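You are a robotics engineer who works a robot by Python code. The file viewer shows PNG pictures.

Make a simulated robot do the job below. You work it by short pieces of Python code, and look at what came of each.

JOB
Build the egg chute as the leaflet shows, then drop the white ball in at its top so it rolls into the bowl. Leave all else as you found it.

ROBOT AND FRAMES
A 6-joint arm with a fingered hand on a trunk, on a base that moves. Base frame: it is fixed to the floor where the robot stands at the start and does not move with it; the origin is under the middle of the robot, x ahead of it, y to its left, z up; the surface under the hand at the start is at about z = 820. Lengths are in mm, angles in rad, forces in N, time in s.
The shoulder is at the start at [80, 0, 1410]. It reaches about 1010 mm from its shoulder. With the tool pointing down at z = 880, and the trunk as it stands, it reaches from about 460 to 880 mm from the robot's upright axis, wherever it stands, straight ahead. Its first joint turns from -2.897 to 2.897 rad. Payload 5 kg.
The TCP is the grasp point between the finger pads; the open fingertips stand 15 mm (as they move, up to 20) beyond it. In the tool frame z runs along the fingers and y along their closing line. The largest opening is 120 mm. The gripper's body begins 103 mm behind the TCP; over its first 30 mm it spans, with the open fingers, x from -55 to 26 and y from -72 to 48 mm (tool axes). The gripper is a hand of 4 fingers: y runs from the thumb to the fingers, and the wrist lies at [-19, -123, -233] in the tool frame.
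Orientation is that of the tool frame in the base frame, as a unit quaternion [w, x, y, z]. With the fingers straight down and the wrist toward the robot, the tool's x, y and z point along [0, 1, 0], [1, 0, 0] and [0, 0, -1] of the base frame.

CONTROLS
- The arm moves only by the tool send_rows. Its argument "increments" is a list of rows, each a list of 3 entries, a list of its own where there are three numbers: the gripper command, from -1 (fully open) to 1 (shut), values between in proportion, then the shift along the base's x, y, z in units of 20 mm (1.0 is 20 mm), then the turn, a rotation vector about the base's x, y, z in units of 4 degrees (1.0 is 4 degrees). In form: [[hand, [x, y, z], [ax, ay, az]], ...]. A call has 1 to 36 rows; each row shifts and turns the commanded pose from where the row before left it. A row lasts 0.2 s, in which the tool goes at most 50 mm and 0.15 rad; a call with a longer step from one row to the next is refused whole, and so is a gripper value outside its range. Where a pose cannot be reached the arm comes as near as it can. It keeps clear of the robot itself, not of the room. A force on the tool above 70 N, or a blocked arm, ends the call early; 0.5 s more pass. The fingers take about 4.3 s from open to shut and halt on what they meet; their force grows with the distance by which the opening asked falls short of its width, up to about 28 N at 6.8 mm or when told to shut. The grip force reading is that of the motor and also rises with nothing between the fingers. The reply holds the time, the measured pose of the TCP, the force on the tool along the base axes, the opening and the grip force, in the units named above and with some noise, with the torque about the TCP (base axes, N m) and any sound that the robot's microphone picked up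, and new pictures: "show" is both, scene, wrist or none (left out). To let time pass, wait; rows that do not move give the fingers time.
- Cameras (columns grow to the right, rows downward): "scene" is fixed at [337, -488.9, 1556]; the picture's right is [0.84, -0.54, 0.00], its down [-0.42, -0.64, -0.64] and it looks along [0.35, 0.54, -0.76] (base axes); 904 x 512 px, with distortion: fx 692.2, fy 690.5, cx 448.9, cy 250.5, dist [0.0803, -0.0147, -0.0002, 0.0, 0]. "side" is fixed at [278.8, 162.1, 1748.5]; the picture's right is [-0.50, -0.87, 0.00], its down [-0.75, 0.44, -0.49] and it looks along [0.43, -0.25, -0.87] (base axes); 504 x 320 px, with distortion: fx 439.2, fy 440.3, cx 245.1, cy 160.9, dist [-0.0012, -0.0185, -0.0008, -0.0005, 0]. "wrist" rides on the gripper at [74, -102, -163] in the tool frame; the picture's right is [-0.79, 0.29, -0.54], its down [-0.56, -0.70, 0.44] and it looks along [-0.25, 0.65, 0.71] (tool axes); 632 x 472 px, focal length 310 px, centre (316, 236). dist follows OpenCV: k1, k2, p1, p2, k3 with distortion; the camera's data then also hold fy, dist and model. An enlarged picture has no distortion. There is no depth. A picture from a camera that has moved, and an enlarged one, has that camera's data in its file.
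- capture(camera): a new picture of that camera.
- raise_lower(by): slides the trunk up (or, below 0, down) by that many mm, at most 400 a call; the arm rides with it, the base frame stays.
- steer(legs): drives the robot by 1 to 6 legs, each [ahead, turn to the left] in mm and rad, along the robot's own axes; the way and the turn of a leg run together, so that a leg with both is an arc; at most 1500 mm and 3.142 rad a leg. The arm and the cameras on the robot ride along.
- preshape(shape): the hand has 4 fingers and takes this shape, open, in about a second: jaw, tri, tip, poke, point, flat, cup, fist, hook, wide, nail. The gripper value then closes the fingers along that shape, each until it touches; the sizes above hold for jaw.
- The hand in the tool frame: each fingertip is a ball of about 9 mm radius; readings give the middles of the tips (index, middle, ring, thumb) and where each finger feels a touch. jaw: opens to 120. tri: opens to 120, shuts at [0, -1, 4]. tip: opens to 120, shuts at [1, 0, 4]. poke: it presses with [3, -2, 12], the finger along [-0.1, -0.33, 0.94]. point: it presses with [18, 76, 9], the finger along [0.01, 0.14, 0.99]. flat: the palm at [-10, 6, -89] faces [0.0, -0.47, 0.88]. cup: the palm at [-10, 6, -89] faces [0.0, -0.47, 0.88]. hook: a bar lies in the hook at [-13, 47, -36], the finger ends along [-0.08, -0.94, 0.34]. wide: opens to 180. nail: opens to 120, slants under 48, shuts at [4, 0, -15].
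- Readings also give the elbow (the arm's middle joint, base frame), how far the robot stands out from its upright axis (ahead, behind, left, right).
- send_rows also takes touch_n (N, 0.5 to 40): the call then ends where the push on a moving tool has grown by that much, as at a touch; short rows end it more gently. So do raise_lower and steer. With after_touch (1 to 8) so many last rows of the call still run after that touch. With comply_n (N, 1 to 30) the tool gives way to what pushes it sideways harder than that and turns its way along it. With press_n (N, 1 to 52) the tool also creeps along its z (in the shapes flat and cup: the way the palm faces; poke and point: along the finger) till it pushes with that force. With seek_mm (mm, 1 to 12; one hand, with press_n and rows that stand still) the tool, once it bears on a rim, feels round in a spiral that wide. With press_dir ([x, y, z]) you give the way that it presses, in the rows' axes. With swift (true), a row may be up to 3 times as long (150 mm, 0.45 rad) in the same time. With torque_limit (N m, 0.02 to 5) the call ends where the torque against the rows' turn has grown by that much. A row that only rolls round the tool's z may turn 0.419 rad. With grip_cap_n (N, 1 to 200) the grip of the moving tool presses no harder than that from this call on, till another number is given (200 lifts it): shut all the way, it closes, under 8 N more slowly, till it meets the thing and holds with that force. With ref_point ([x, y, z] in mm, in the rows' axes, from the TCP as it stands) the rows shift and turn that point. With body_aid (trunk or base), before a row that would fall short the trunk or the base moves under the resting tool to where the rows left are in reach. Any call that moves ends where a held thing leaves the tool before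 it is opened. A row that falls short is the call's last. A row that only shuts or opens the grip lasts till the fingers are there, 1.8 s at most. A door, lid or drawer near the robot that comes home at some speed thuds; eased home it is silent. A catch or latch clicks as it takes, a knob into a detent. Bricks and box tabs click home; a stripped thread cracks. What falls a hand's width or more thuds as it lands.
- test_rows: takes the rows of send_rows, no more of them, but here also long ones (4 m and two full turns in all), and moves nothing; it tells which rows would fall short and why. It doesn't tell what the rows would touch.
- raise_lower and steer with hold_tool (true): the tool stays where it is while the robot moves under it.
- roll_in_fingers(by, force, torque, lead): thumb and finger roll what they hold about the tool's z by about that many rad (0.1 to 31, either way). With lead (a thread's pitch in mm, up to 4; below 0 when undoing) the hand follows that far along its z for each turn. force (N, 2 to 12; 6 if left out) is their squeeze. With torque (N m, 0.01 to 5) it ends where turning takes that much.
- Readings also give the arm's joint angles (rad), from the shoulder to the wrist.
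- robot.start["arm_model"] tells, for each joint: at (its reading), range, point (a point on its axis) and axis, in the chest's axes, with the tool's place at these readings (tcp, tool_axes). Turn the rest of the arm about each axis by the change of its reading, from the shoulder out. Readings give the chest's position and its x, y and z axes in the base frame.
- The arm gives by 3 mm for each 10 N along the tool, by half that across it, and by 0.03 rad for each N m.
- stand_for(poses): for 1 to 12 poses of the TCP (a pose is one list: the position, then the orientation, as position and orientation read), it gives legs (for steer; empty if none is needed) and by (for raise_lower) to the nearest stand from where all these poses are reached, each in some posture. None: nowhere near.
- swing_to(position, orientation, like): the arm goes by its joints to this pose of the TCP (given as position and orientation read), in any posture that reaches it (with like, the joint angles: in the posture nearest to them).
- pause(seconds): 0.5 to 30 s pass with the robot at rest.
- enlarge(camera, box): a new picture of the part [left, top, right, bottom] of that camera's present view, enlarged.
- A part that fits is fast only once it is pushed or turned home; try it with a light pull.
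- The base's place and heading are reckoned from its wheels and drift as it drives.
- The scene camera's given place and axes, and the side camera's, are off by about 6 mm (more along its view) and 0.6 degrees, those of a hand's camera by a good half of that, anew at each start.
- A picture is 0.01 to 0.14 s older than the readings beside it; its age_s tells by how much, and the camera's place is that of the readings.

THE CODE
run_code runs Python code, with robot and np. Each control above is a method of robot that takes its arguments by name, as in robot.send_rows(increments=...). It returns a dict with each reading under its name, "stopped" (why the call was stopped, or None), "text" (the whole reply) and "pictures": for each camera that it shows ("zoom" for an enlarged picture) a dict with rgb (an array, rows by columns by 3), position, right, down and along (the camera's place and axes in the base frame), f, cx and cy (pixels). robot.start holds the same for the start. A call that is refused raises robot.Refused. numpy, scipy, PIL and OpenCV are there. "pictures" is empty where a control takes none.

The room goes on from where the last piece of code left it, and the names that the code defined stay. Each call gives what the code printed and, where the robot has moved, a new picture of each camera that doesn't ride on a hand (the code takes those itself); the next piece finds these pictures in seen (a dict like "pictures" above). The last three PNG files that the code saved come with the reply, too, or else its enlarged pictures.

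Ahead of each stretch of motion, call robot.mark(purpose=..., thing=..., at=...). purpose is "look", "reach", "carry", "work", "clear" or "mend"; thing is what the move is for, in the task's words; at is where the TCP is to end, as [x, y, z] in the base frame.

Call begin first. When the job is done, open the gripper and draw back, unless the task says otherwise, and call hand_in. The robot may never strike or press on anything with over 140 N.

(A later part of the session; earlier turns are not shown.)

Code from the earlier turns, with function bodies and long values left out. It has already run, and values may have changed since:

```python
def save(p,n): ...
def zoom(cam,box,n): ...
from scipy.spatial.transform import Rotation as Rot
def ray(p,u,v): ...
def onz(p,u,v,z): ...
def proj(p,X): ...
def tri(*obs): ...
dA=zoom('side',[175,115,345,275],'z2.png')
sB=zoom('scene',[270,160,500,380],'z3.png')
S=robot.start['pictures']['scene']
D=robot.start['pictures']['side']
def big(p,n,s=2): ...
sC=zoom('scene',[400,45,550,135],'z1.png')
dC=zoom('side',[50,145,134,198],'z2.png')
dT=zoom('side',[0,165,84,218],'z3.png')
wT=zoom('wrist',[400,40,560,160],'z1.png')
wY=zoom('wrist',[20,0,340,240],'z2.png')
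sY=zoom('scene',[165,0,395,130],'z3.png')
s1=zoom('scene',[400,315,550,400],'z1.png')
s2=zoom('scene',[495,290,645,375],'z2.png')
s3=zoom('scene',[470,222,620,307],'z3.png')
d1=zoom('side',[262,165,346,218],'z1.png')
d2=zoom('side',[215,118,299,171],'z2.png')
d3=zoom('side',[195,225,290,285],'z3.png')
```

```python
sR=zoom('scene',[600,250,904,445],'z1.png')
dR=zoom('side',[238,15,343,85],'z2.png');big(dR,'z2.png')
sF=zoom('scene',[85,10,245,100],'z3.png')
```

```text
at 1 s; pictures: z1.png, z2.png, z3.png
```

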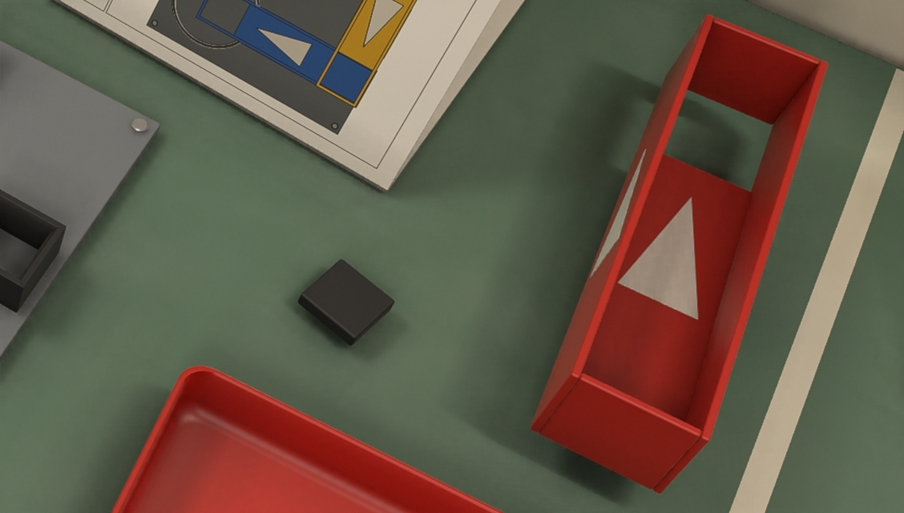

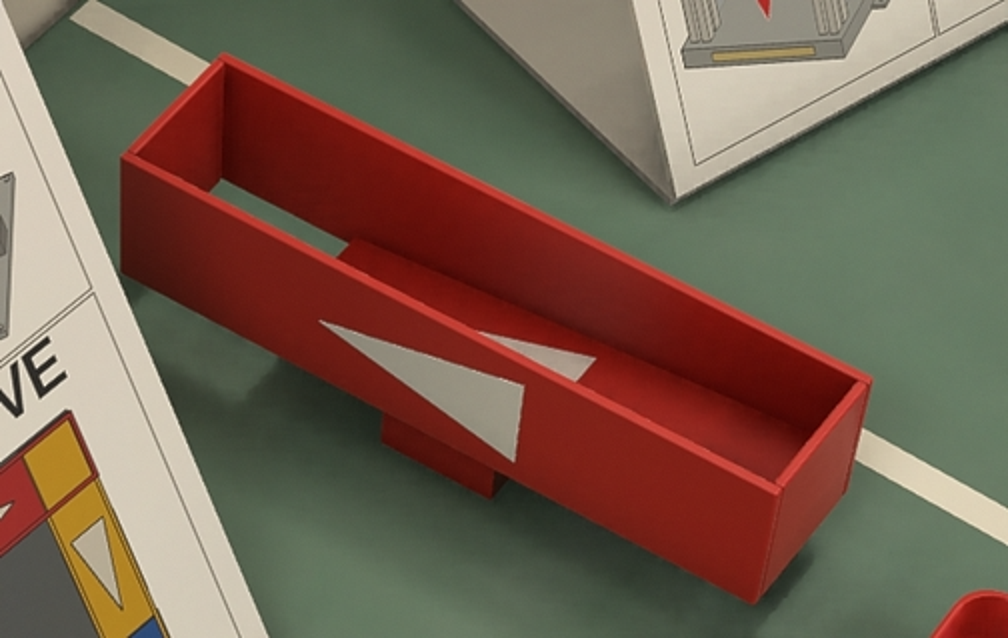

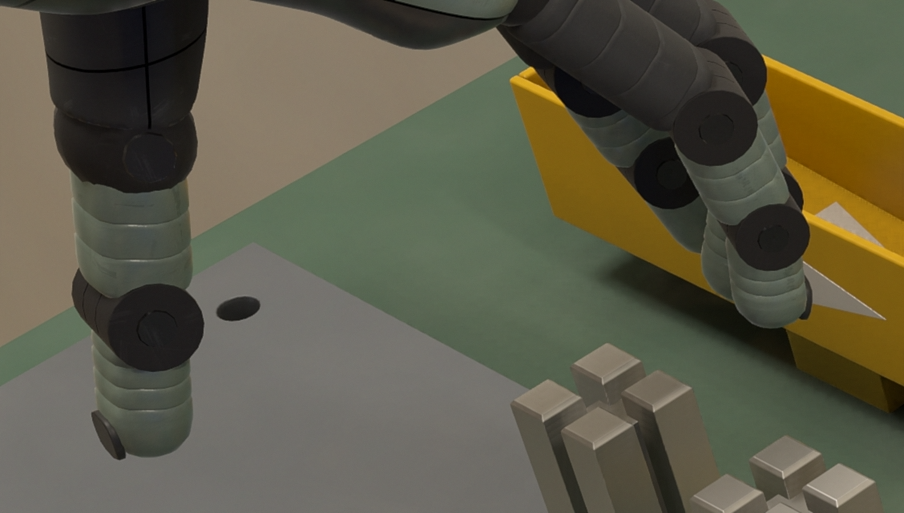

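```python
from scipy.optimize import least_squares
def Rz(a): 
    c,s=np.cos(a),np.sin(a); return np.array([[c,-s,0],[s,c,0],[0,0,1.]])
def q2R(q): return Rot.from_quat([q[1],q[2],q[3],q[0]]).as_matrix()
def R2q(R):
    x,y,z,w_=Rot.from_matrix(R).as_quat(); return [float(w_),float(x),float(y),float(z)]
P={'scene':np.zeros(6),'side':np.zeros(6),'wrist':np.zeros(6),'zt':np.array([822.]),
 'pl':np.array([21.3,40,6,28,9.]), # yaw, socket outer, plate top, socket top, bolt top
 'k1':np.array([596.,-139]),'k2':np.array([705.,-187]),'k3':np.array([752.,-78]),
 'bNE':np.array([811.,-165]),'bNW':np.array([717.,75]),'bSW':np.array([481.,-16]),'bSE':np.array([575.,-256]),
 'pw':np.array([30.]),'p1':np.array([857,232,0,115.]),'p2':np.array([511,54,-33,182.]),'p3':np.array([784,343,20,245.]),
 'td':np.array([50,20,72,40.]), # trough width, bottom, top, sleeve
 'Y':np.array([585,540,-72,220.]),'B':np.array([740,540,110,220.]),'R':np.array([935,-365,35,220.]),
 'leafTL':np.array([850,150,1060.])}
def cam(p,name,Q=None):
    Q=Q or P; c=Q[name]; R=np.array([p['right'],p['down'],p['along']]).T
    R2=R@Rot.from_rotvec(np.radians(c[3:])).as_matrix()
    q=dict(p); q['position']=np.array(p['position'])+R@c[:3]; q['right'],q['down'],q['along']=R2.T
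    return q
def loc(x,y,a,lx,ly,z): return np.array([x,y,z])+Rz(np.radians(a))@np.array([lx,ly,0])
def sock(k,sx,sy,top): return lambda Q: loc(*Q[k],Q['pl'][0],sx*Q['pl'][1]/2,sy*Q['pl'][1]/2,Q['zt'][0]+(Q['pl'][3] if top else Q['pl'][2]))
def bolt(k): return lambda Q: np.array([*Q[k],Q['zt'][0]+Q['pl'][4]])
def post(k,sx,sy,top): return lambda Q: loc(*Q[k][:3],sx*Q['pw'][0]/2,sy*Q['pw'][0]/2,Q['zt'][0]+(Q[k][3]-0.7 if top else 0))
def tro(k,sx,sy,lv):
    if lv==0: return lambda Q: loc(*Q[k][:3],sx*Q['td'][3]/2,sy*Q['td'][3]/2,Q['zt'][0])
    return lambda Q: loc(*Q[k][:3],sx*Q[k][3]/2,sy*Q['td'][0]/2,Q['zt'][0]+Q['td'][lv])
def pt(k): return lambda Q: Q[k]
OBS=[]
def add(p,c,uv,f,s=1,sig=1.5,tag=''): OBS.append((p,c,np.array(uv,float)/s,f,sig,tag))
for p,k,T,B in [(s1,'k1',[(414,105),(580,205),(465,347),(297,243)],[(576,263),(463,405),(297,302)]),
  (s2,'k2',[(429,178),(603,275),(505,414),(328,313)],[(588,334),(491,472),(317,371)]),
  (s3,'k3',[(434,143),(591,225),(498,341),(339,256)],[(579,287),(487,402),(330,317)])]:
    for uv,sg in zip(T,[(1,1),(1,-1),(-1,-1),(-1,1)]): add(p,'scene',uv,sock(k,*sg,1),tag=k)
    for uv,sg in zip(B,[(1,-1),(-1,-1),(-1,1)]): add(p,'scene',uv,sock(k,*sg,0),tag=k)
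for p,k,T,B in [(d1,'k1',[(325,194),(495,310),(371,459),(202,342)],[(485,357),(363,507),(194,388)]),
  (d2,'k2',[(793,231),(952,335),(835,467),(674,362)],[(944,390),(828,522),(669,417)]),
  (d2,'k3',[(203,290),(356,394),(229,529),(76,422)],[(357,449),(233,582),(80,476)])]:
    for uv,sg in zip(T,[(1,-1),(-1,-1),(-1,1),(1,1)]): add(p,'side',uv,sock(k,*sg,1),2,1,k)
    for uv,sg in zip(B,[(-1,-1),(-1,1),(1,1)]): add(p,'side',uv,sock(k,*sg,0),2,1,k)
add(s2,'scene',(770,42),bolt('bNE'));add(d2,'side',(444,75),bolt('bNE'),2,1)
add(S,'scene',(517,448.5),bolt('bSE'),1,1);add(d1,'side',(900,179),bolt('bSE'),2,1)
add(sB,'scene',(345,400),bolt('bSW'));add(d3,'side',(804,423),bolt('bSW'),2,1)
add(sB,'scene',(623,119),bolt('bNW'));add(dA,'side',(97,164),bolt('bNW'),1,1)
for uv,sg in [((315,99),(1,1,1)),((491,110),(1,-1,1)),((479,282),(-1,-1,1)),((300,271),(-1,1,1)),((342,555),(-1,1,0)),((494,562),(-1,-1,0))]: add(d3,'side',uv,post('p2',*sg),2,1,'p2')
for uv,sg in [((266,50),(-1,1,1)),((327,51),(1,1,1)),((320,95),(1,-1,1)),((256,94),(-1,-1,1)),((308,318),(-1,-1,0)),((361,318),(1,-1,0))]: add(sB,'scene',uv,post('p2',*sg),tag='p2')
for uv,sg in [((402,82),(-1,1,1)),((502,53),(1,1,1)),((554,111),(1,-1,1)),((453,141),(-1,-1,1)),((446,471),(-1,-1,0)),((395,413),(-1,1,0))]: add(sC,'scene',uv,post('p1',*sg),tag='p1')
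for uv,sg in [((255,141),(1,1,1)),((411,85),(1,-1,1)),((453,212),(-1,-1,1)),((289,273),(-1,1,1))]: add(dC,'side',uv,post('p1',*sg),2,1,'p1')
for uv,sg in [((110,61),(1,-1,1)),((261,147),(-1,-1,1)),((116,304),(-1,1,1))]: add(dT,'side',uv,post('p3',*sg),2,1,'p3')
for uv,sg in [((338,138),(-1,1,1)),((403,263),(-1,-1,1)),((513,340),(1,-1,1))]: pass
for uv,sg in [((338,138),(1,1,1)),((403,263),(-1,1,1)),((513,340),(-1,-1,1))]: add(wT,'wrist',uv,post('p3',*sg),2,1,'p3')
# yellow: local +x = arrow (to the right), local +y = far side
for uv,sg in [((135,251),(-1,1,2)),((998,613),(1,1,2)),((991,740),(1,-1,2)),((37,393),(-1,-1,2)),((58,541),(-1,-1,1)),((929,820),(1,-1,1)),((479,704),(-1,-1,0)),((622,746),(1,-1,0))]: add(wY,'wrist',uv,tro('Y',*sg),2,1,'Y')
for uv,sg in [((51,98),(-1,-1,2)),((432,276),(1,-1,2)),((518,213),(1,1,2)),((80,192),(-1,-1,1)),((450,373),(1,-1,1)),((535,310),(1,1,1)),((249,299),(-1,-1,0)),((314,330),(1,-1,0))]: add(sY,'scene',uv,tro('Y',*sg),tag='Y')
for uv,sg in [((583,60),(1,-1,2)),((1149,432),(-1,-1,2)),((1135,512),(-1,1,2)),((517,128),(1,1,2)),((494,256),(1,1,1)),((1076,591),(-1,1,1)),((749,443),(1,1,0)),((849,498),(-1,1,0))]: add(wY,'wrist',uv,tro('B',*sg),2,1,'B')
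for uv,sg in [((836,116),(-1,-1,2)),((439,63),(1,1,1)),((581,178),(1,1,0)),((637,212),(-1,1,0))]: add(sY,'scene',uv,tro('B',*sg),tag='B')
for uv,sg in [((709,15),(1,1,2)),((828,63),(1,-1,2)),((709,439),(-1,-1,2)),((573,374),(-1,1,2)),((531,429),(-1,1,1)),((659,493),(-1,-1,1))]: add(sR,'scene',uv,tro('R',*sg),tag='R')
for uv,sg in [((121,156),(1,1,2)),((222,52),(1,-1,2)),((873,380),(-1,-1,2)),((778,493),(-1,1,2)),((121,272),(1,1,1)),((754,605),(-1,1,1)),((848,490),(-1,-1,1)),((381,443),(1,1,0)),((491,500),(-1,1,0))]: add(dR,'side',uv,tro('R',*sg),2,1,'R')
add(wT,'wrist',(1034,500),pt('leafTL'),2,1,'leaf');add(D,'side',(69,90),pt('leafTL'),1,1,'leaf')
R0=q2R(robot.start['orientation']);p0=np.array(robot.start['position'])
tip_th=p0+R0@np.array(robot.start['fingertips'][3]); tip_r=p0+R0@np.array(robot.start['fingertips'][2])
add(sF,'scene',(143,412),lambda Q:tip_th,1,8,'thumb');add(sF,'scene',(770,292),lambda Q:tip_r,1,8,'ring')
PRI=[lambda Q:Q['scene']/np.array([4,4,7,.4,.4,.4]),lambda Q:Q['side']/np.array([4,4,7,.4,.4,.4]),lambda Q:Q['wrist']/np.array([2.2,2.2,4,.22,.22,.22]),lambda Q:(Q['zt']-820)/5]
def solve(keys=None,obs=None,pri=None,show=True):
    keys=keys or list(P); obs=OBS if obs is None else obs; pri=PRI if pri is None else pri
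    def un(x):
        Q=dict(P);i=0
        for k in keys: n=len(P[k]);Q[k]=x[i:i+n];i+=n
        return Q
    def res(x):
        Q=un(x);cc={};r=[]
        for p,c,uv,f,sig,tag in obs:
            if id(p) not in cc: cc[id(p)]=cam(p,c,Q)
            r.append((proj(cc[id(p)],f(Q))-uv)/sig)
        return np.concatenate(r+[np.atleast_1d(g(Q)) for g in pri])
    s=least_squares(res,np.concatenate([P[k] for k in keys]),loss='soft_l1',f_scale=2)
    sd=un(np.sqrt(np.diag(np.linalg.pinv(s.jac.T@s.jac))))
    P.update(un(s.x))
    if show:
        for k in keys: print(k,P[k],'+-',sd[k])
        r=s.fun[:2*len(obs)].reshape(-1,2);print('rms',np.sqrt((r**2).mean()))
        for o,e in zip(obs,r):
            if np.abs(e).max()>2.5: print('  big',o[1],o[5],o[2],e)
solve()
```

```text
scene [2.61 5.16 7.48 0.2  0.05 0.02] +- [2.86 2.11 4.6  0.07 0.13 0.14]
side [-0.64  0.88 -0.09  0.27 -0.16  0.44] +- [2.18 2.09 3.53 0.08 0.12 0.15]
wrist [ 0.48 -1.1  -0.43 -0.1   0.   -0.17] +- [1.98 1.49 1.79 0.15 0.16 0.15]
zt [820.7] +- [2.11]
pl [21.02 39.65  7.6  29.01  9.13] +- [0.21 0.22 0.5  0.51 0.69]
k1 [ 600.48 -139.36] +- [1.92 2.7 ]
k2 [ 710.13 -188.01] +- [2.27 3.01]
k3 [758.81 -78.28] +- [2.25 2.69]
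bNE [ 815.84 -165.21] +- [2.6 3.1]
bNW [723.35  76.17] +- [2.13 2.37]
bSW [486.52 -15.38] +- [1.61 2.22]
bSE [ 579.26 -256.38] +- [2.19 3.17]
pw [29.64] +- [0.19]
p1 [866.6  237.84  -6.36 111.06] +- [2.5  2.29 0.47 0.69]
p2 [516.62  55.27 -33.86 178.51] +- [1.45 2.02 0.43 1.14]
p3 [792.31 345.67  30.72 246.5 ] +- [2.29 2.2  0.47 1.53]
td [52.54 21.93 69.09 39.87] +- [0.39 0.4  0.51 0.44]
Y [598.01 556.77 -67.87 225.47] +- [1.66 2.54 0.21 1.34]
B [760.13 558.59 102.97 225.24] +- [2.31 2.71 0.27 1.37]
R [ 950.51 -358.88   23.91  224.87] +- [3.35 4.08 0.2  1.27]
leafTL [ 913.6   187.97 1084.4 ] +- [3.9  2.68 2.04]
rms 0.4737643646900732
at 1 s; pictures: none, as the robot has not moved
```

```python
def C(p):
    pos=np.array(p['position'])
    if np.linalg.norm(pos-S['position'])<1: return cam(p,'scene')
    if np.linalg.norm(pos-D['position'])<1: return cam(p,'side')
    return cam(p,'wrist')
zt=P['zt'][0]
th=np.radians(21.0);U=np.array([np.cos(th),np.sin(th),0]);V=np.array([-np.sin(th),np.cos(th),0])
def uv_(X): return np.array([X@U,X@V,X[2]])
for n,X in [('wall',onz(C(sC),108,85,zt)),('wall',onz(C(sC),398,210,zt)),('wall',onz(C(dC),0,257,zt)),('wall',onz(C(sR),895,66,zt)),('wall',onz(C(wY),100,14,zt)),
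 ('leaf front L',onz(C(sB),623,31,zt)),('leaf front R',onz(C(sR),387,192,zt)),('leaf back L',onz(C(dC),278,20,zt)),('leaf back R',onz(C(S),782,235,zt)),
 ('edge',onz(C(S),265,316,zt)),('edge',onz(C(S),550,503,zt))]: print(n,X,uv_(X))
dP=zoom('side',[20,170,200,320],'z1.png');big(dP,'z1.png')
sP=zoom('scene',[170,20,460,240],'z2.png')
X=tri((C(sB),495.5,160),(C(dA),130,221));print('ball',X, 'diam',68/sB['f']*((X[0]-sB['position'])@sB['along']))
sBall=zoom('scene',[330,200,480,285],'z3.png')
```

```text
wall [867.48 436.09 820.7 ] [966.14  96.25 820.7 ]
wall [907.57 333.28 820.7 ] [966.72 -14.1  820.7 ]
wall [908.25 333.91 820.7 ] [967.59 -13.75 820.7 ]
wall [1166.73 -341.11  820.7 ] [ 966.99 -736.58  820.7 ]
wall [736.83 785.04 820.7 ] [969.22 468.84 820.7 ]
leaf front L [772.06 149.18 820.7 ] [ 774.24 -137.41  820.7 ]
leaf front R [ 893.69 -255.64  820.7 ] [ 742.71 -558.93  820.7 ]
leaf back L [955.98 200.23 820.7 ] [ 964.24 -155.66  820.7 ]
leaf back R [1076.52 -198.11  820.7 ] [ 934.02 -570.75  820.7 ]
edge [420.68  63.1  820.7 ] [415.35 -91.85 820.7 ]
edge [ 575.81 -319.36  820.7 ] [ 423.12 -504.5   820.7 ]
ball (array([635.11,  77.23, 844.91]), [0.7, 0.7]) diam 40.22116849733861
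at 1 s; pictures: z1.png, z2.png, z3.png
```

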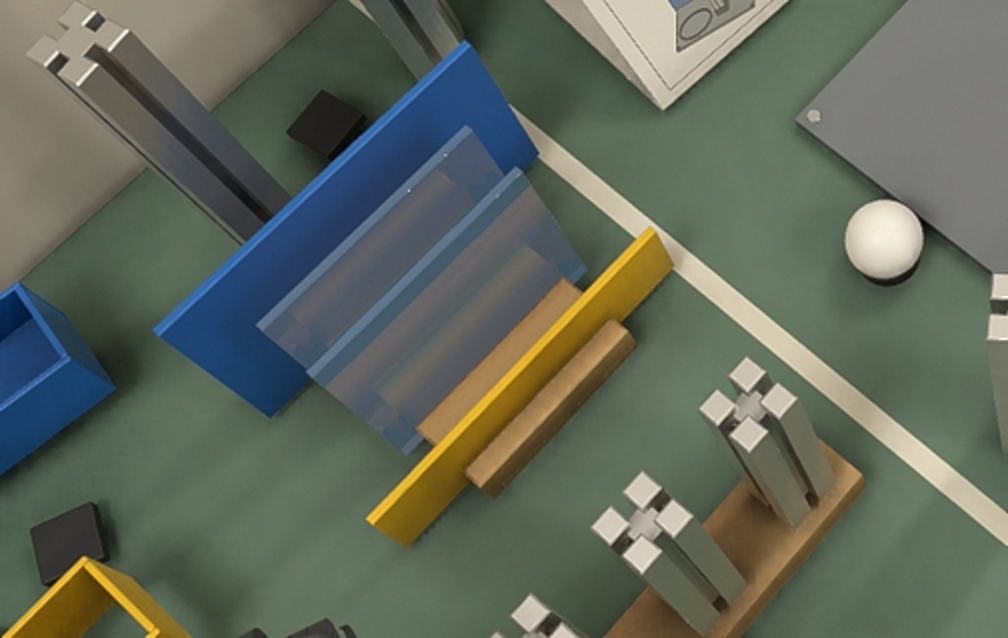

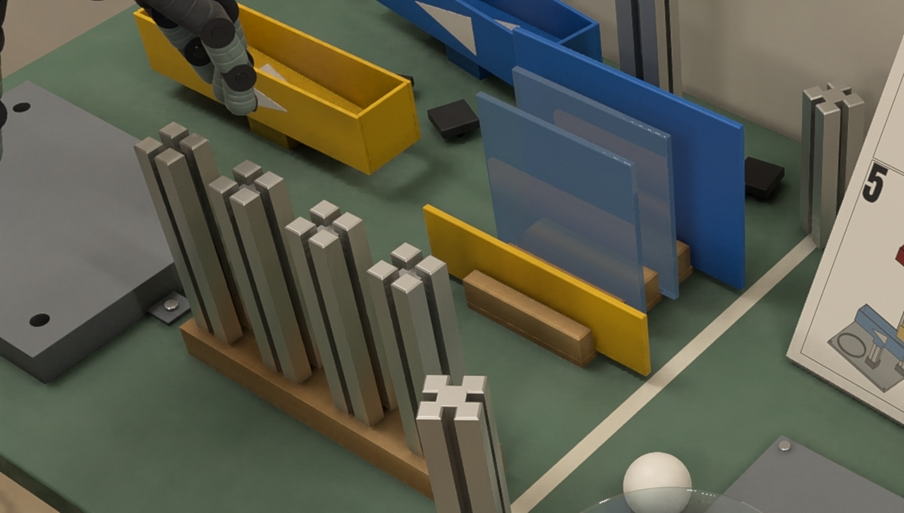

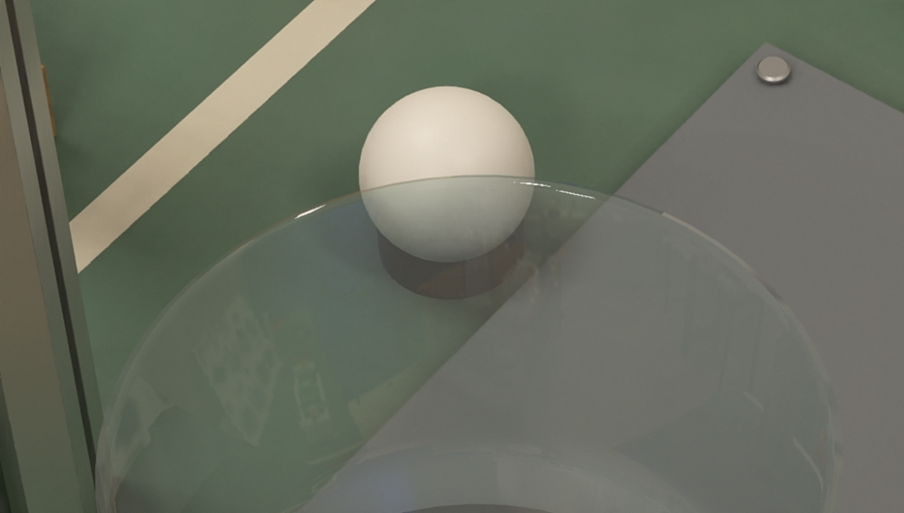

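```python
for n,a,b in [('blue panel R top',(742,125),(466,43)),('blue panel L top',(515,28),(156,332)),('clear1 R',(669,134),(470,127)),('clear2 R',(632,161),(518,170)),('clear2 L',(479,93),(309,373)),('rack4',(407,266),(749,404)),('rack3',(325,223),(643,522))]:
    X=tri((C(sP),*a),(C(dP),b[0]/2,b[1]/2));print(n,X,uv_(X[0]))
X=tri((C(S),859,94),(C(D),222,-3));print('leafTR~',X)
# bowl rim
rimS=[(360,270),(505,162),(648,262),(500,386),(400,200),(620,200),(400,355),(610,350)]
rimD=[(199,190),(268,124),(337,193),(268,264)]
def rr(x):
    return [np.linalg.norm(onz(C(sB),*q,x[2])[:2]-x[:2])-x[3] for q in rimS]+[np.linalg.norm(onz(C(dA),*q,x[2])[:2]-x[:2])-x[3] for q in rimD]
s=least_squares(rr,[560,-50,910,72]);print('bowl',s.x,s.fun);bowl=s.x
for k in ['p1','p2','p3','Y','B','R','k1','k2','k3']: print(k,uv_(np.array([*P[k][:2],0])))
AM=robot.start['arm_model']
def fk(q,chest=np.array([0,0,1410.]),head=0.):
    R=np.eye(3);t=np.zeros(3);pts=[]
    for i in range(7):
        a=np.array(AM['axis'][i]);p=np.array(AM['point'][i]);pts.append(R@p+t)
        if i==2: continue
        Ri=Rot.from_rotvec(a/np.linalg.norm(a)*(q[i]-AM['at'][i])).as_matrix()
        t=t+R@(p-Ri@p);R=R@Ri
    H=Rz(head)
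    return H@(R@np.array(AM['tcp'])+t)+chest,H@R@np.array(AM['tool_axes']).T,np.array(pts)@H.T+chest
print(fk(robot.start['joint angles']))
```

```text
blue panel R top (array([781.26, 214.37, 955.97]), [0.5, 0.5]) [806.19 -79.85 955.97]
blue panel L top (array([715.  , 384.71, 955.55]), [0.1, 0.1]) [805.38 102.92 955.55]
clear1 R (array([737.99, 228.69, 957.53]), [0.7, 0.7]) [770.93 -50.98 957.53]
clear2 R (array([705.97, 217.53, 957.77]), [0.6, 0.6]) [737.03 -49.91 957.77]
clear2 L (array([662.89, 332.47, 955.4 ]), [0.1, 0.1]) [738.01  72.83 955.4 ]
rack4 (array([544.13, 172.4 , 983.67]), [0.6, 0.6]) [569.78 -34.05 983.67]
rack3 (array([522.11, 230.14, 983.15]), [0.6, 0.6]) [569.91  27.75 983.15]
leafTR~ (array([1027.89, -207.39, 1070.04]), [14.8, 14.8])
bowl [566.68 -51.14 924.22  71.64] [-2.11 -0.49  0.51 -2.87 -1.68  2.24 -2.92  0.11 -3.69  1.15  0.7   9.07]
p1 [894.27 -88.52   0.  ]
p2 [ 502.11 -133.54    0.  ]
p3 [863.56  38.77   0.  ]
Y [757.82 305.49   0.  ]
B [909.82 249.09   0.  ]
R [ 758.77 -675.67    0.  ]
k1 [ 510.66 -345.29    0.  ]
k2 [ 595.59 -430.01    0.  ]
k3 [ 680.35 -345.01    0.  ]
(array([453.28, 386.46, 993.68]), array([[ 0.,  1., -0.],
       [ 1., -0.,  0.],
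       [ 0., -0., -1.]]), array([[  79.9 ,   -0.2 , 1515.1 ],
       [  79.9 ,   -0.2 , 1410.1 ],
       [ 100.95,   30.71, 1293.81],
       [ 170.98,  133.23, 1034.35],
       [ 231.65,  222.16, 1075.99],
       [ 330.34,  366.93, 1226.66],
       [ 372.45,  366.92, 1170.76]]))
at 1 s; pictures: none, as the robot has not moved
```

```python
LIM=np.array(AM['range']);IDX=[0,1,3,4,5,6]
def Rt(head,pitch=0,lean=0):
    # head: heading of tool y (deg); pitch>0: wrist goes back/down; lean>0: hand top leans to tool +x (left)
    B=np.array([[0,1,0],[1,0,0],[0,0,-1.]]).T
    return Rz(np.radians(head))@Rot.from_rotvec([0,-np.radians(pitch),0]).as_matrix()@Rot.from_rotvec([-np.radians(lean),0,0]).as_matrix()@B
_A=[np.array(a)/(np.linalg.norm(a) or 1) for a in AM['axis']];_P=np.array(AM['point'])
def _rod(a,t):
    K=np.array([[0,-a[2],a[1]],[a[2],0,-a[0]],[-a[1],a[0],0]]);return np.eye(3)+np.sin(t)*K+(1-np.cos(t))*K@K
def fkj(q):
    R=np.eye(3);t=np.zeros(3);pts=[];ax=[]
    for i in range(7):
        pts.append(R@_P[i]+t);ax.append(R@_A[i])
        if i==2: continue
        Ri=_rod(_A[i],q[i]-AM['at'][i]);t=t+R@(_P[i]-Ri@_P[i]);R=R@Ri
    return R@np.array(AM['tcp'])+t,R@np.array(AM['tool_axes']).T,np.array(pts),np.array(ax)
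def ik(p,R,q0,stand=(0,0,0,1410),it=40):
    H=Rz(stand[2]);c=np.array([stand[0],stand[1],stand[3]]);pl=H.T@(np.array(p)-c);Rl=H.T@R;q=np.array(q0,float)
    for _ in range(it):
        x,Rc,pts,ax=fkj(q);e=np.r_[pl-x,200*Rot.from_matrix(Rl@Rc.T).as_rotvec()]
        if np.linalg.norm(e)<0.3: break
        J=np.array([np.r_[np.cross(ax[i],x-pts[i]),200*ax[i]] for i in IDX]).T
        dq=np.linalg.solve(J.T@J+100*np.eye(6),J.T@e);dq*=min(1,0.4/np.abs(dq).max())
        q[IDX]+=dq;q=np.clip(q,LIM[:,0],LIM[:,1])
    m=np.minimum(q-LIM[:,0],LIM[:,1]-q)[IDX].min()
    return q,np.linalg.norm(e),m,pts@H.T+c
q0=np.array(robot.start['joint angles'])
K={'p3 grasp':([792,346,1050],Rt(30.7)),'p3 lift':([792,346,1205],Rt(30.7)),'p3 place':([759,-78,1058],Rt(21)),
'p1 grasp':([866,238,915],Rt(-6.4,0,20)),'p1 lift':([866,238,1065],Rt(-6.4,0,20)),'p1 place':([600,-139,922],Rt(21,0,20)),'p1 above':([600,-139,1040],Rt(21,0,20)),
'p2 grasp':([517,55,982],Rt(-33.9)),'p2 grasp b':([517,55,982],Rt(56.1)),'p2 lift':([517,55,1110],Rt(-33.9)),'p2 lift b':([517,55,1110],Rt(56.1)),'p2 place':([710,-188,990],Rt(21)),'p2 place b':([710,-188,990],Rt(-69)),
'B grasp':([760,559,868],Rt(13,15)),'B place':([600,-139,965],Rt(21,15)),
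'Y grasp':([598,557,872],Rt(22)),'Y place':([710,-188,1036],Rt(-69)),
'R place':([759,-78,1104],Rt(21)),'ball':([635,77,847],Rt(21)),'ball drop':([729,1,1140],Rt(-69))}
for n,(p,R) in K.items():
    print(n)
    for z in [1560,1410,1300,1200]:
        q,e,m,pts=ik(p,R,q0,(0,0,0,z));print('   ',z,q,'err %.0f margin %.2f'%(e,m),'elbow',pts[3].round())
print(onz(C(S),205,503,300),onz(C(S),130,505,300),onz(C(S),178,381,0),onz(C(D),425,97,0))
```

```text
0.85  0.    0.73  0.1  -0.93 -0.16] err 0 margin 0.69 elbow [ 384.  131. 1320.]
    1410 [-0.41  0.9   0.    1.07  0.08 -1.33 -0.12] err 0 margin 0.68 elbow [ 395.  136. 1187.]
    1300 [-0.41  1.03  0.    1.14  0.08 -1.53 -0.11] err 0 margin 0.48 elbow [ 418.  146. 1123.]
    1200 [-0.41  1.19  0.    1.11  0.08 -1.66 -0.1 ] err 0 margin 0.35 elbow [ 440.  156. 1085.]
p3 lift
    1560 [-0.41  0.9   0.    1.07  0.08 -1.34 -0.12] err 0 margin 0.67 elbow [ 396.  136. 1339.]
    1410 [-0.41  1.1   0.    1.14  0.08 -1.59 -0.1 ] err 0 margin 0.41 elbow [ 429.  151. 1259.]
    1300 [-0.41  1.3   0.    1.05  0.08 -1.71 -0.09] err 0 margin 0.30 elbow [ 449.  160. 1227.]
    1200 [-0.41  1.52  0.    0.86  0.08 -1.74 -0.09] err 0 margin 0.27 elbow [ 455.  162. 1219.]
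p3 place
    1560 [ 0.24  0.56  0.    1.28  0.36 -1.31 -0.61] err 0 margin 0.70 elbow [ 323.  -60. 1237.]
    1410 [ 0.24  0.7   0.    1.5   0.35 -1.64 -0.48] err 0 margin 0.37 elbow [ 362.  -69. 1122.]
    1300 [ 0.24  0.86  0.    1.56  0.36 -1.84 -0.4 ] err 0 margin 0.17 elbow [ 404.  -80. 1063.]
    1200 [ 0.24  1.04  0.    1.53  0.38 -1.98 -0.35] err 0 margin 0.02 elbow [ 440.  -88. 1027.]
p1 grasp
    1560 [-0.43  0.85  0.    0.43 -0.56 -0.87  0.62] err 98 margin 0.40 elbow [ 415.  155. 1384.]
    1410 [-0.43  1.02  0.    0.43 -0.62 -1.06  0.6 ] err 36 margin 0.40 elbow [ 437.  166. 1300.]
    1300 [-0.44  1.3   0.    0.12 -0.67 -1.06  0.65] err 5 margin 0.08 elbow [ 439.  167. 1198.]
    1200 [-0.44  1.26  0.    0.51 -0.59 -1.35  0.44] err 0 margin 0.48 elbow [ 442.  169. 1111.]
p1 lift
    1560 [-0.43  1.02  0.    0.43 -0.62 -1.06  0.6 ] err 36 margin 0.40 elbow [ 437.  166. 1450.]
    1410 [-0.44  1.26  0.    0.34 -0.62 -1.21  0.54] err 0 margin 0.31 elbow [ 442.  168. 1321.]
    1300 [-0.44  1.31  0.    0.55 -0.59 -1.43  0.39] err 0 margin 0.52 elbow [ 445.  170. 1231.]
    1200 [-0.44  1.49  0.    0.45 -0.58 -1.49  0.34] err 0 margin 0.42 elbow [ 451.  173. 1205.]
p1 place
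    1560 [ 0.32  0.06  0.    1.6   0.21 -0.96 -0.86] err 0 margin 0.96 elbow [ 138.  -19. 1156.]
    1410 [ 0.32  0.13  0.    1.97  0.17 -1.39 -0.77] err 0 margin 0.60 elbow [ 165.  -28. 1011.]
    1300 [ 0.32  0.28  0.    2.14  0.17 -1.71 -0.72] err 0 margin 0.30 elbow [221. -46. 919.]
    1200 [ 0.32  0.48  0.    2.22  0.18 -1.99 -0.66] err 0 margin 0.02 elbow [292. -70. 857.]
p1 above
    1560 [ 0.32  0.1   0.    1.9   0.18 -1.3  -0.79] err 0 margin 0.66 elbow [ 154.  -25. 1159.]
    1410 [ 0.32  0.29  0.    2.15  0.17 -1.73 -0.71] err 0 margin 0.28 elbow [ 226.  -48. 1031.]
    1300 [ 0.32  0.52  0.    2.22  0.19 -2.01 -0.65] err 9 margin 0.00 elbow [305. -74. 967.]
    1200 [ 0.32  0.79  0.    2.23  0.23 -2.01 -0.59] err 98 margin 0.00 elbow [ 380. -100.  941.]
p2 grasp
    1560 [-0.32 -0.08  0.    1.95 -0.5  -1.46  0.86] err 0 margin 0.55 elbow [  85.    2. 1151.]
    1410 [-0.32  0.08  0.    2.26 -0.52 -1.86  0.64] err 0 margin 0.14 elbow [ 146.   22. 1007.]
    1300 [-0.33  0.32  0.    2.4  -0.62 -2.01  0.42] err 58 margin 0.00 elbow [235.  52. 925.]
    1200 [-0.37  0.64  0.    2.45 -0.91 -2.01  0.07] err 151 margin 0.00 elbow [335.  98. 896.]
p2 grasp b
    1560 [ 0.15  0.03  0.    1.83  0.58 -1.55 -1.05] err 0 margin 0.45 elbow [ 132.   -8. 1154.]
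    1410 [ 0.15  0.18  0.    2.12  0.62 -1.92 -0.8 ] err 0 margin 0.09 elbow [ 189.  -17. 1016.]
    1300 [ 0.16  0.39  0.    2.25  0.73 -2.01 -0.56] err 60 margin 0.00 elbow [269. -30. 939.]
    1200 [ 0.18  0.66  0.    2.29  0.96 -2.01 -0.26] err 131 margin 0.00 elbow [357. -51. 903.]
p2 lift
    1560 [-0.32  0.04  0.    2.22 -0.51 -1.8   0.67] err 0 margin 0.21 elbow [ 133.   17. 1155.]
    1410 [-0.33  0.37  0.    2.41 -0.66 -2.01  0.37] err 76 margin 0.00 elbow [ 252.   59. 1044.]
    1300 [-0.38  0.74  0.    2.45 -1.02 -2.01 -0.06] err 169 margin 0.00 elbow [ 360.  113. 1025.]
    1200 [-0.41  1.06  0.    2.34 -1.35 -2.01 -0.42] err 194 margin 0.00 elbow [ 422.  149. 1034.]
p2 lift b
    1560 [ 0.15  0.15  0.    2.09  0.6  -1.87 -0.84] err 0 margin 0.14 elbow [ 177.  -15. 1163.]
    1410 [ 0.16  0.44  0.    2.26  0.76 -2.01 -0.51] err 74 margin 0.00 elbow [ 285.  -33. 1057.]
    1300 [ 0.19  0.75  0.    2.28  1.04 -2.01 -0.16] err 145 margin 0.00 elbow [ 379.  -58. 1027.]
    1200 [ 0.21  1.03  0.    2.19  1.3  -2.01  0.13] err 170 margin 0.00 elbow [ 441.  -78. 1024.]
p2 place
    1560 [ 0.45  0.52  0.    1.15  0.48 -1.23 -0.87] err 0 margin 0.77 elbow [ 294. -103. 1227.]
    1410 [ 0.45  0.6   0.    1.47  0.45 -1.59 -0.69] err 0 margin 0.42 elbow [ 316. -113. 1096.]
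    1300 [ 0.45  0.73  0.    1.57  0.47 -1.8  -0.59] err 0 margin 0.20 elbow [ 352. -130. 1023.]
    1200 [ 0.45  0.9   0.    1.59  0.49 -1.97 -0.5 ] err 0 margin 0.04 elbow [ 388. -148.  976.]
p2 place b
    1560 [ 0.14  0.51  0.    1.18 -0.57 -1.37  1.09] err 0 margin 0.64 elbow [ 309.  -32. 1223.]
    1410 [ 0.14  0.59  0.    1.49 -0.56 -1.7   0.88] err 0 margin 0.30 elbow [ 335.  -36. 1092.]
    1300 [ 0.14  0.72  0.    1.6  -0.59 -1.91  0.75] err 0 margin 0.10 elbow [ 375.  -42. 1020.]
    1200 [ 0.14  0.89  0.    1.62 -0.64 -2.01  0.63] err 17 margin 0.00 elbow [417. -48. 973.]
B grasp
    1560 [-0.78  0.75  0.    0.43 -0.31 -0.4   0.62] err 156 margin 0.40 elbow [ 329.  246. 1349.]
    1410 [-0.77  0.91  0.    0.43 -0.57 -0.6   0.83] err 55 margin 0.40 elbow [ 352.  265. 1258.]
    1300 [-0.77  1.15  0.    0.21 -0.73 -0.66  0.97] err 2 margin 0.17 elbow [ 357.  271. 1170.]
    1200 [-0.78  1.05  0.    0.71 -0.51 -1.    0.65] err 0 margin 0.68 elbow [ 346.  261. 1033.]
B place
    1560 [ 0.55  0.1   0.    1.58  0.76 -1.15 -1.04] err 0 margin 0.86 elbow [ 148.  -42. 1159.]
    1410 [ 0.55  0.18  0.    1.93  0.68 -1.48 -0.75] err 0 margin 0.53 elbow [ 174.  -58. 1016.]
    1300 [ 0.55  0.33  0.    2.09  0.69 -1.72 -0.56] err 0 margin 0.29 elbow [224. -89. 928.]
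    1200 [ 0.55  0.53  0.    2.16  0.73 -1.92 -0.38] err 0 margin 0.08 elbow [ 284. -126.  869.]
Y grasp
    1560 [-0.88  0.75  0.    0.43 -0.37 -0.63  0.69] err 43 margin 0.40 elbow [ 305.  269. 1349.]
    1410 [-0.88  0.73  0.    0.87 -0.34 -1.04  0.58] err 0 margin 0.83 elbow [ 273.  231. 1133.]
    1300 [-0.88  0.76  0.    1.14 -0.3  -1.33  0.48] err 0 margin 0.68 elbow [ 277.  236. 1031.]
    1200 [-0.88  0.85  0.    1.27 -0.29 -1.53  0.41] err 0 margin 0.47 elbow [292. 255. 961.]
Y place
    1560 [ 0.14  0.51  0.    1.3  -0.56 -1.48  1.02] err 0 margin 0.53 elbow [ 312.  -33. 1225.]
    1410 [ 0.14  0.64  0.    1.55 -0.57 -1.79  0.82] err 0 margin 0.22 elbow [ 350.  -38. 1106.]
    1300 [ 0.14  0.79  0.    1.62 -0.61 -1.98  0.69] err 0 margin 0.03 elbow [ 394.  -44. 1042.]
    1200 [ 0.14  0.97  0.    1.6  -0.66 -2.01  0.58] err 36 margin 0.00 elbow [ 435.  -50. 1004.]
R place
    1560 [ 0.24  0.59  0.    1.37  0.35 -1.42 -0.56] err 0 margin 0.59 elbow [ 332.  -62. 1244.]
    1410 [ 0.24  0.76  0.    1.54  0.36 -1.73 -0.45] err 0 margin 0.28 elbow [ 379.  -74. 1141.]
    1300 [ 0.24  0.94  0.    1.55  0.37 -1.91 -0.38] err 0 margin 0.10 elbow [ 421.  -84. 1090.]
    1200 [ 0.24  1.13  0.    1.49  0.39 -2.01 -0.32] err 8 margin 0.00 elbow [ 454.  -92. 1062.]
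ball
    1560 [-0.03  0.19  0.    1.23  0.27 -0.82 -0.46] err 0 margin 1.18 elbow [ 197.    4. 1168.]
    1410 [-0.03  0.18  0.    1.69  0.21 -1.26 -0.33] err 0 margin 0.75 elbow [ 191.    4. 1017.]
    1300 [-0.03  0.27  0.    1.91  0.2  -1.56 -0.27] err 0 margin 0.45 elbow [226.   5. 918.]
    1200 [-0.03  0.42  0.    2.03  0.2  -1.82 -0.22] err 0 margin 0.18 elbow [280.   7. 844.]
ball drop
    1560 [-0.18  0.64  0.    1.39 -0.66 -1.83  1.15] err 0 margin 0.18 elbow [ 350.   50. 1257.]
    1410 [-0.18  0.83  0.    1.51 -0.74 -2.01  0.93] err 21 margin 0.00 elbow [ 401.   60. 1164.]
    1300 [-0.19  1.02  0.    1.5  -0.82 -2.01  0.78] err 64 margin 0.00 elbow [ 441.   69. 1122.]
    1200 [-0.19  1.23  0.    1.4  -0.89 -2.01  0.68] err 89 margin 0.00 elbow [ 469.   76. 1101.]
[231.33 139.35 300.  ] [121.95 209.07 300.  ] [254.57 620.95   0.  ] [ 1003.22 -1287.62     0.  ]
at 1 s; pictures: none, as the robot has not moved
```

```python
from scipy.spatial.transform import Slerp
from scipy.ndimage import gaussian_filter1d
ST={'r':robot.start,'g':-1.0}
def gv(gap): return float(np.clip(1-gap/60.,-1,1))
def pose(r=None):
    r=r or ST['r']; return np.array(r['position'],float),q2R(r['orientation'])
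def hpl(R):
    B=np.array([[0,1,0],[1,0,0],[0,0,-1.]]).T
    a=Rot.from_matrix(R@B.T).as_euler('ZYX',degrees=True);return np.array([a[0],-a[1],-a[2]])
def rep(r,full=False):
    ST['r']=r
    if full: print(r['text']);return
    p,R=pose(r);print('t',r['clock'],'p',p,'hpl',hpl(R),'F',r['force'],'T',r['wrist_torque'],'gap',r['finger_gap'],'gf',r['gripper_force'],'stop',r['stopped'],'chest',r['chest position'][2])
    for k in r:
        if k not in robot.start and k!='pictures': print('  ',k,r[k])
def plan(wps,v=42,w=0.11,blend=25,start=None,acc=14):
    p,R=start or pose(); ps=[p]+[np.array(a[0],float) for a in wps]; Rs=[R]+[a[1] for a in wps]
    L=[max(np.linalg.norm(ps[i+1]-ps[i]),Rot.from_matrix(Rs[i+1]@Rs[i].T).magnitude()/w*v,1e-3) for i in range(len(wps))]
    s=np.r_[0,np.cumsum(L)];T=s[-1];n=max(int(T),20);ss=np.linspace(0,T,n+1)
    X=np.array([np.interp(ss,s,np.array(ps)[:,k]) for k in range(3)]).T
    if len(wps)>1 and blend>0:
        m=min(n,int(4*blend));Xp=np.r_[2*X[0]-X[m:0:-1],X,2*X[-1]-X[-2:-m-2:-1]]
        X=gaussian_filter1d(Xp,blend*n/T,axis=0,mode='nearest')[m:m+n+1];X[0]=ps[0];X[-1]=ps[-1]
    for N in range(1,200):
        st=np.minimum(v,acc*np.minimum(np.arange(1,N+1),np.arange(N,0,-1))-acc*.3)
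        if st.sum()>=T: break
    t=np.clip(np.r_[0,np.cumsum(st)/st.sum()*T],0,T)
    Xs=np.array([np.interp(t,ss,X[:,k]) for k in range(3)]).T
    return Xs,Slerp(s,Rot.from_matrix(np.array(Rs)))(t).as_matrix()
def torows(Xs,Rs,g):
    return [[float(g[i] if np.ndim(g) else g),((Xs[i+1]-Xs[i])/20).tolist(),(np.degrees(Rot.from_matrix(Rs[i+1]@Rs[i].T).as_rotvec())/4).tolist()] for i in range(len(Xs)-1)]
def go(wps,g=None,v=42,w=0.11,blend=25,acc=14,gfrom=0,**kw):
    Xs,Rs=plan(wps,v,w,blend,acc=acc);g=ST['g'] if g is None else g
    gs=[ST['g'] if i<gfrom else g for i in range(len(Xs)-1)]
    rows=torows(Xs,Rs,gs);ST['g']=g
    assert len(rows)<=36,len(rows)
    r=robot.send_rows(increments=rows,**kw);rep(r);return r
def grip(g,n=1,**kw):
    ST['g']=g;r=robot.send_rows(increments=[[g,[0,0,0],[0,0,0]]]*n,**kw);rep(r);print('  tips',r['fingertips']);return r
def zat(camera,X,half,n=None,s=None):
    base={'scene':S,'side':D}.get(camera) or robot.capture(camera='wrist')['pictures']['wrist']
    u,v=proj(cam(base,camera),X);H,Wd=base['rgb'].shape[:2];hy=half*H/Wd
    u=np.clip(u,half,Wd-half);v=np.clip(v,hy,H-hy)
    p=robot.enlarge(camera=camera,box=[int(round(u-half)),int(round(v-hy)),int(round(u+half)),int(round(v+hy))])['pictures']['zoom']
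    if n: big(p,n,s or (1 if camera=='scene' else 2))
    return p
Rg=Rt(-33.9);pg=np.array([*P['p2'][:2],zt+P['p2'][3]+35])
robot.mark(purpose='reach',thing='middle post',at=[516.6,55.3,980])
rep(robot.raise_lower(by=148))
rep(robot.preshape(shape='tri'),True)
```

```text
t 3.5 p [ 453.6  386.2 1140.6] hpl [-0.16 -0.16  0.  ] F [-1.1, -0.2, 0.4] T [-0.01, -0.03, -0.05] gap 119.6 gf 0.1 stop None chest 1557.3
clock: 4.4
position: [452.5, 386.2, 1141.4]
orientation: [0.0, 0.708, 0.706, 0.0]
force: [0.0, 0.5, -0.4]
wrist_torque: [-0.03, 0.0, 0.0]
finger_gap: 118.3
gripper_force: 0.0
shape: tri
fingertips: [[10.9, 67.6, 3.4], [-11.0, 69.3, 4.6], [-33.0, -8.3, -62.1], [0.3, -69.2, 2.1]]
joint angles: [-0.974, 0.311, 0.0, 1.97, -0.543, -1.838, 0.709]
elbow: [171.2, 133.7, 1183.9]
trunk travel left (down, up): [-837.0, 3.0]
robot x, y, heading: [3.8, -2.2, -0.005]
stands out: [544.0, 296.0, 478.0, 338.0]
chest position: [0.5, -0.8, 1557.4]
chest axes: [[1.0, 0.0, 0.0], [0.0, 1.0, -0.0001], [0.0, 0.0001, 1.0]]
at 4 s; pictures: scene, side
```

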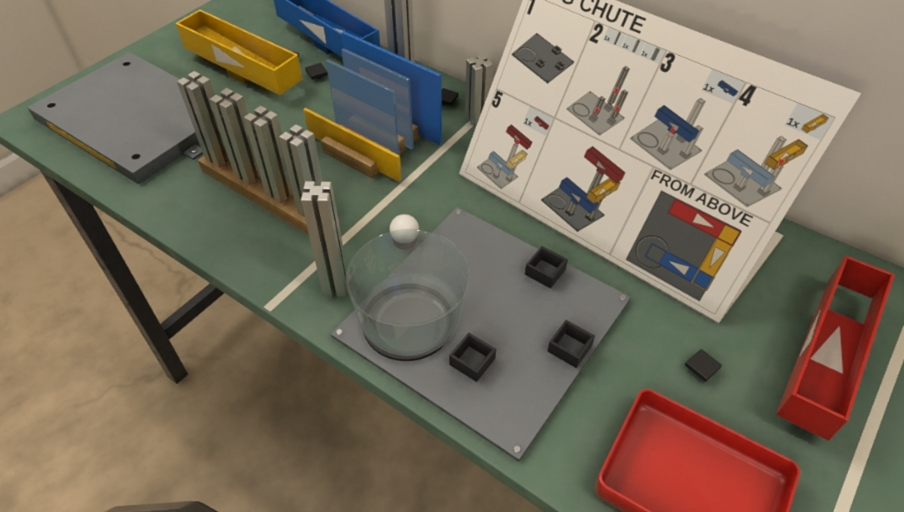

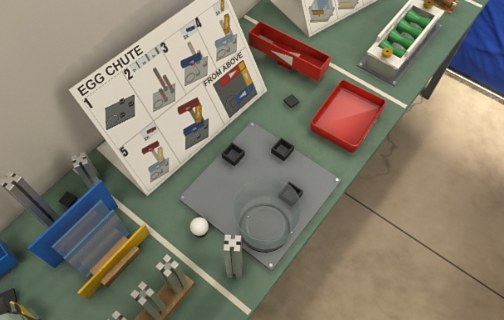

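```python
W1=robot.capture(camera='wrist')['pictures']['wrist'];big(W1,'z1.png')
wY1=zat('wrist',[670,550,860],150,'z2.png')
Xs,Rs=plan([([505,130,1100],Rt(-27)),(pg+[0,0,25],Rg),(pg,Rg)])
t=robot.test_rows(increments=torows(Xs,Rs,0));print(t['text'])
```

```text
every row is in reach
fingertips at the last pose, as now bent (base frame): [[579.0, 27.0, 1030.0], [568.0, 8.0, 1029.0], [492.0, 33.0, 1096.0], [459.0, 95.0, 1032.0]]
at 4 s; pictures: scene, side, z1.png, z2.png
```

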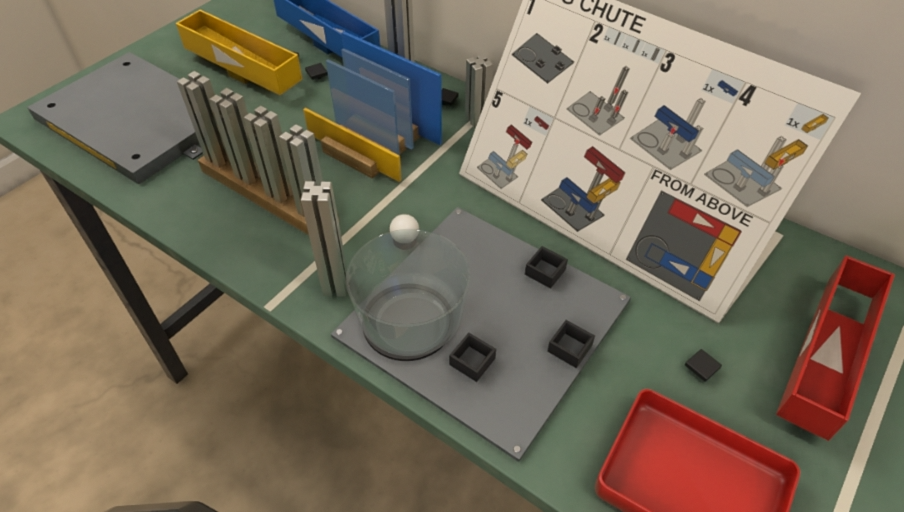

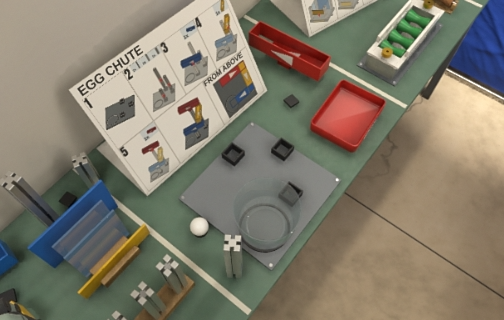

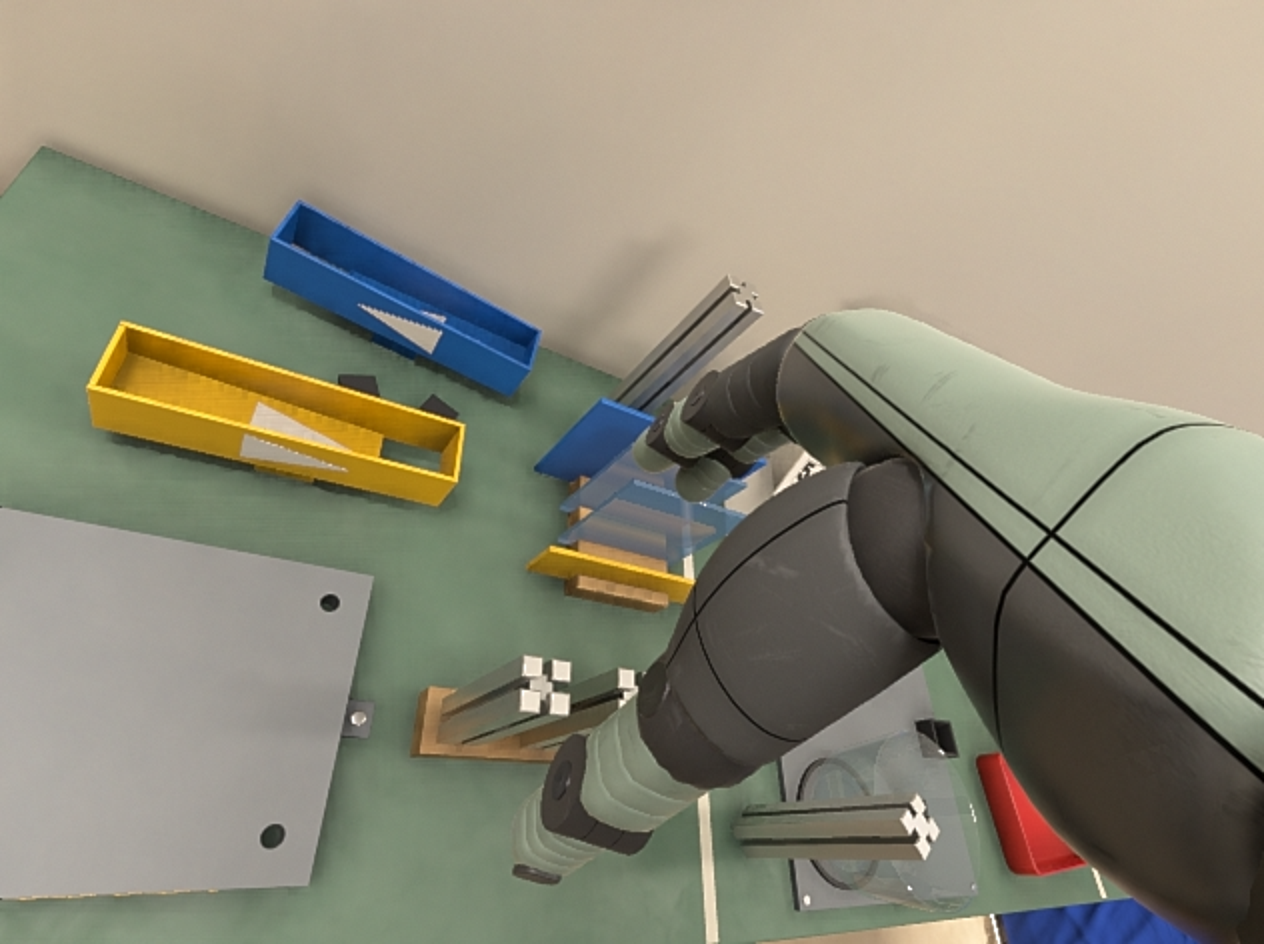

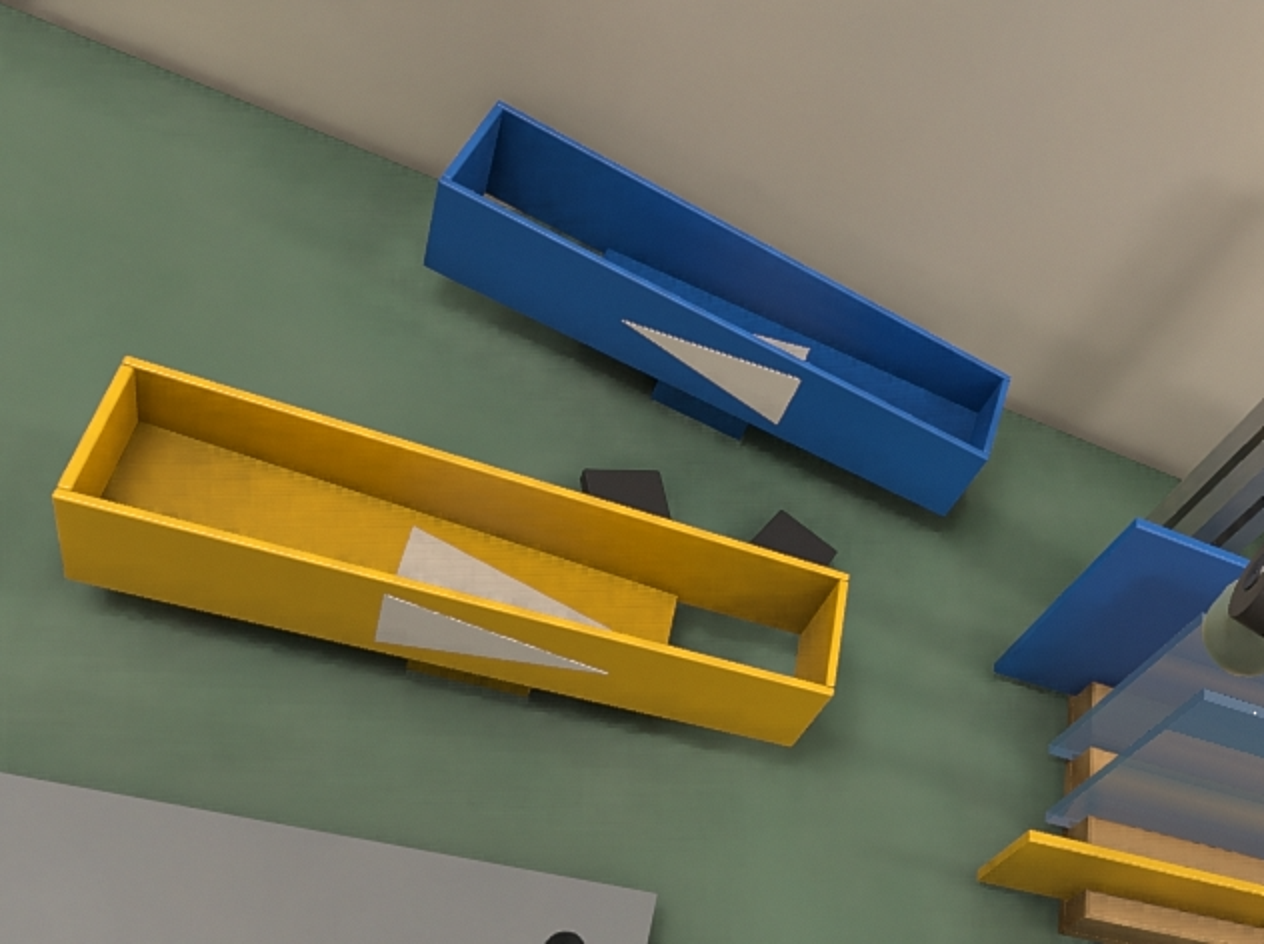

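```python
for uv,sg in [((126,356),(-1,1,2)),((849,576),(1,1,2)),((834,693),(1,-1,2)),((53,495),(-1,-1,2)),((64,578),(-1,-1,1)),((792,746),(1,-1,1))]: add(wY1,'wrist',uv,tro('Y',*sg),2,1,'Y1')
for uv,sg in [((499,101),(1,-1,2)),((1010,378),(-1,-1,2)),((988,459),(-1,1,2)),((440,180),(1,1,2)),((424,265),(1,1,1)),((946,517),(-1,1,1)),((651,399),(1,1,0)),((741,441),(-1,1,0))]: add(wY1,'wrist',uv,tro('B',*sg),2,1,'B1')
wM1=zat('wrist',[516,55,930],65,'z1.png')
wT1=zat('wrist',[792,346,1050],60,'z2.png')
go([([505,130,1100],Rt(-27)),(pg+[0,0,25],Rg),(pg,Rg)],g=0.0)
print(ST['r']['fingertips'])
W2=robot.capture(camera='wrist')['pictures']['wrist'];big(W2,'z3.png')
```

```text
t 7.3 p [ 517.1   53.6 1033.1] hpl [-33.79  -0.15  -0.21] F [0.0, -0.5, -0.1] T [0.0, -0.03, 0.0] gap 59.4 gf 0.0 stop None chest 1557.4
   joints allow a turn about the tool's z of [0.698, -2.094]
[[11.1, 39.2, 4.5], [-10.8, 38.9, 4.7], [-33.3, -7.5, -66.4], [0.2, -40.3, 3.9]]
at 7 s; pictures: scene, side, z1.png, z2.png, z3.png
```

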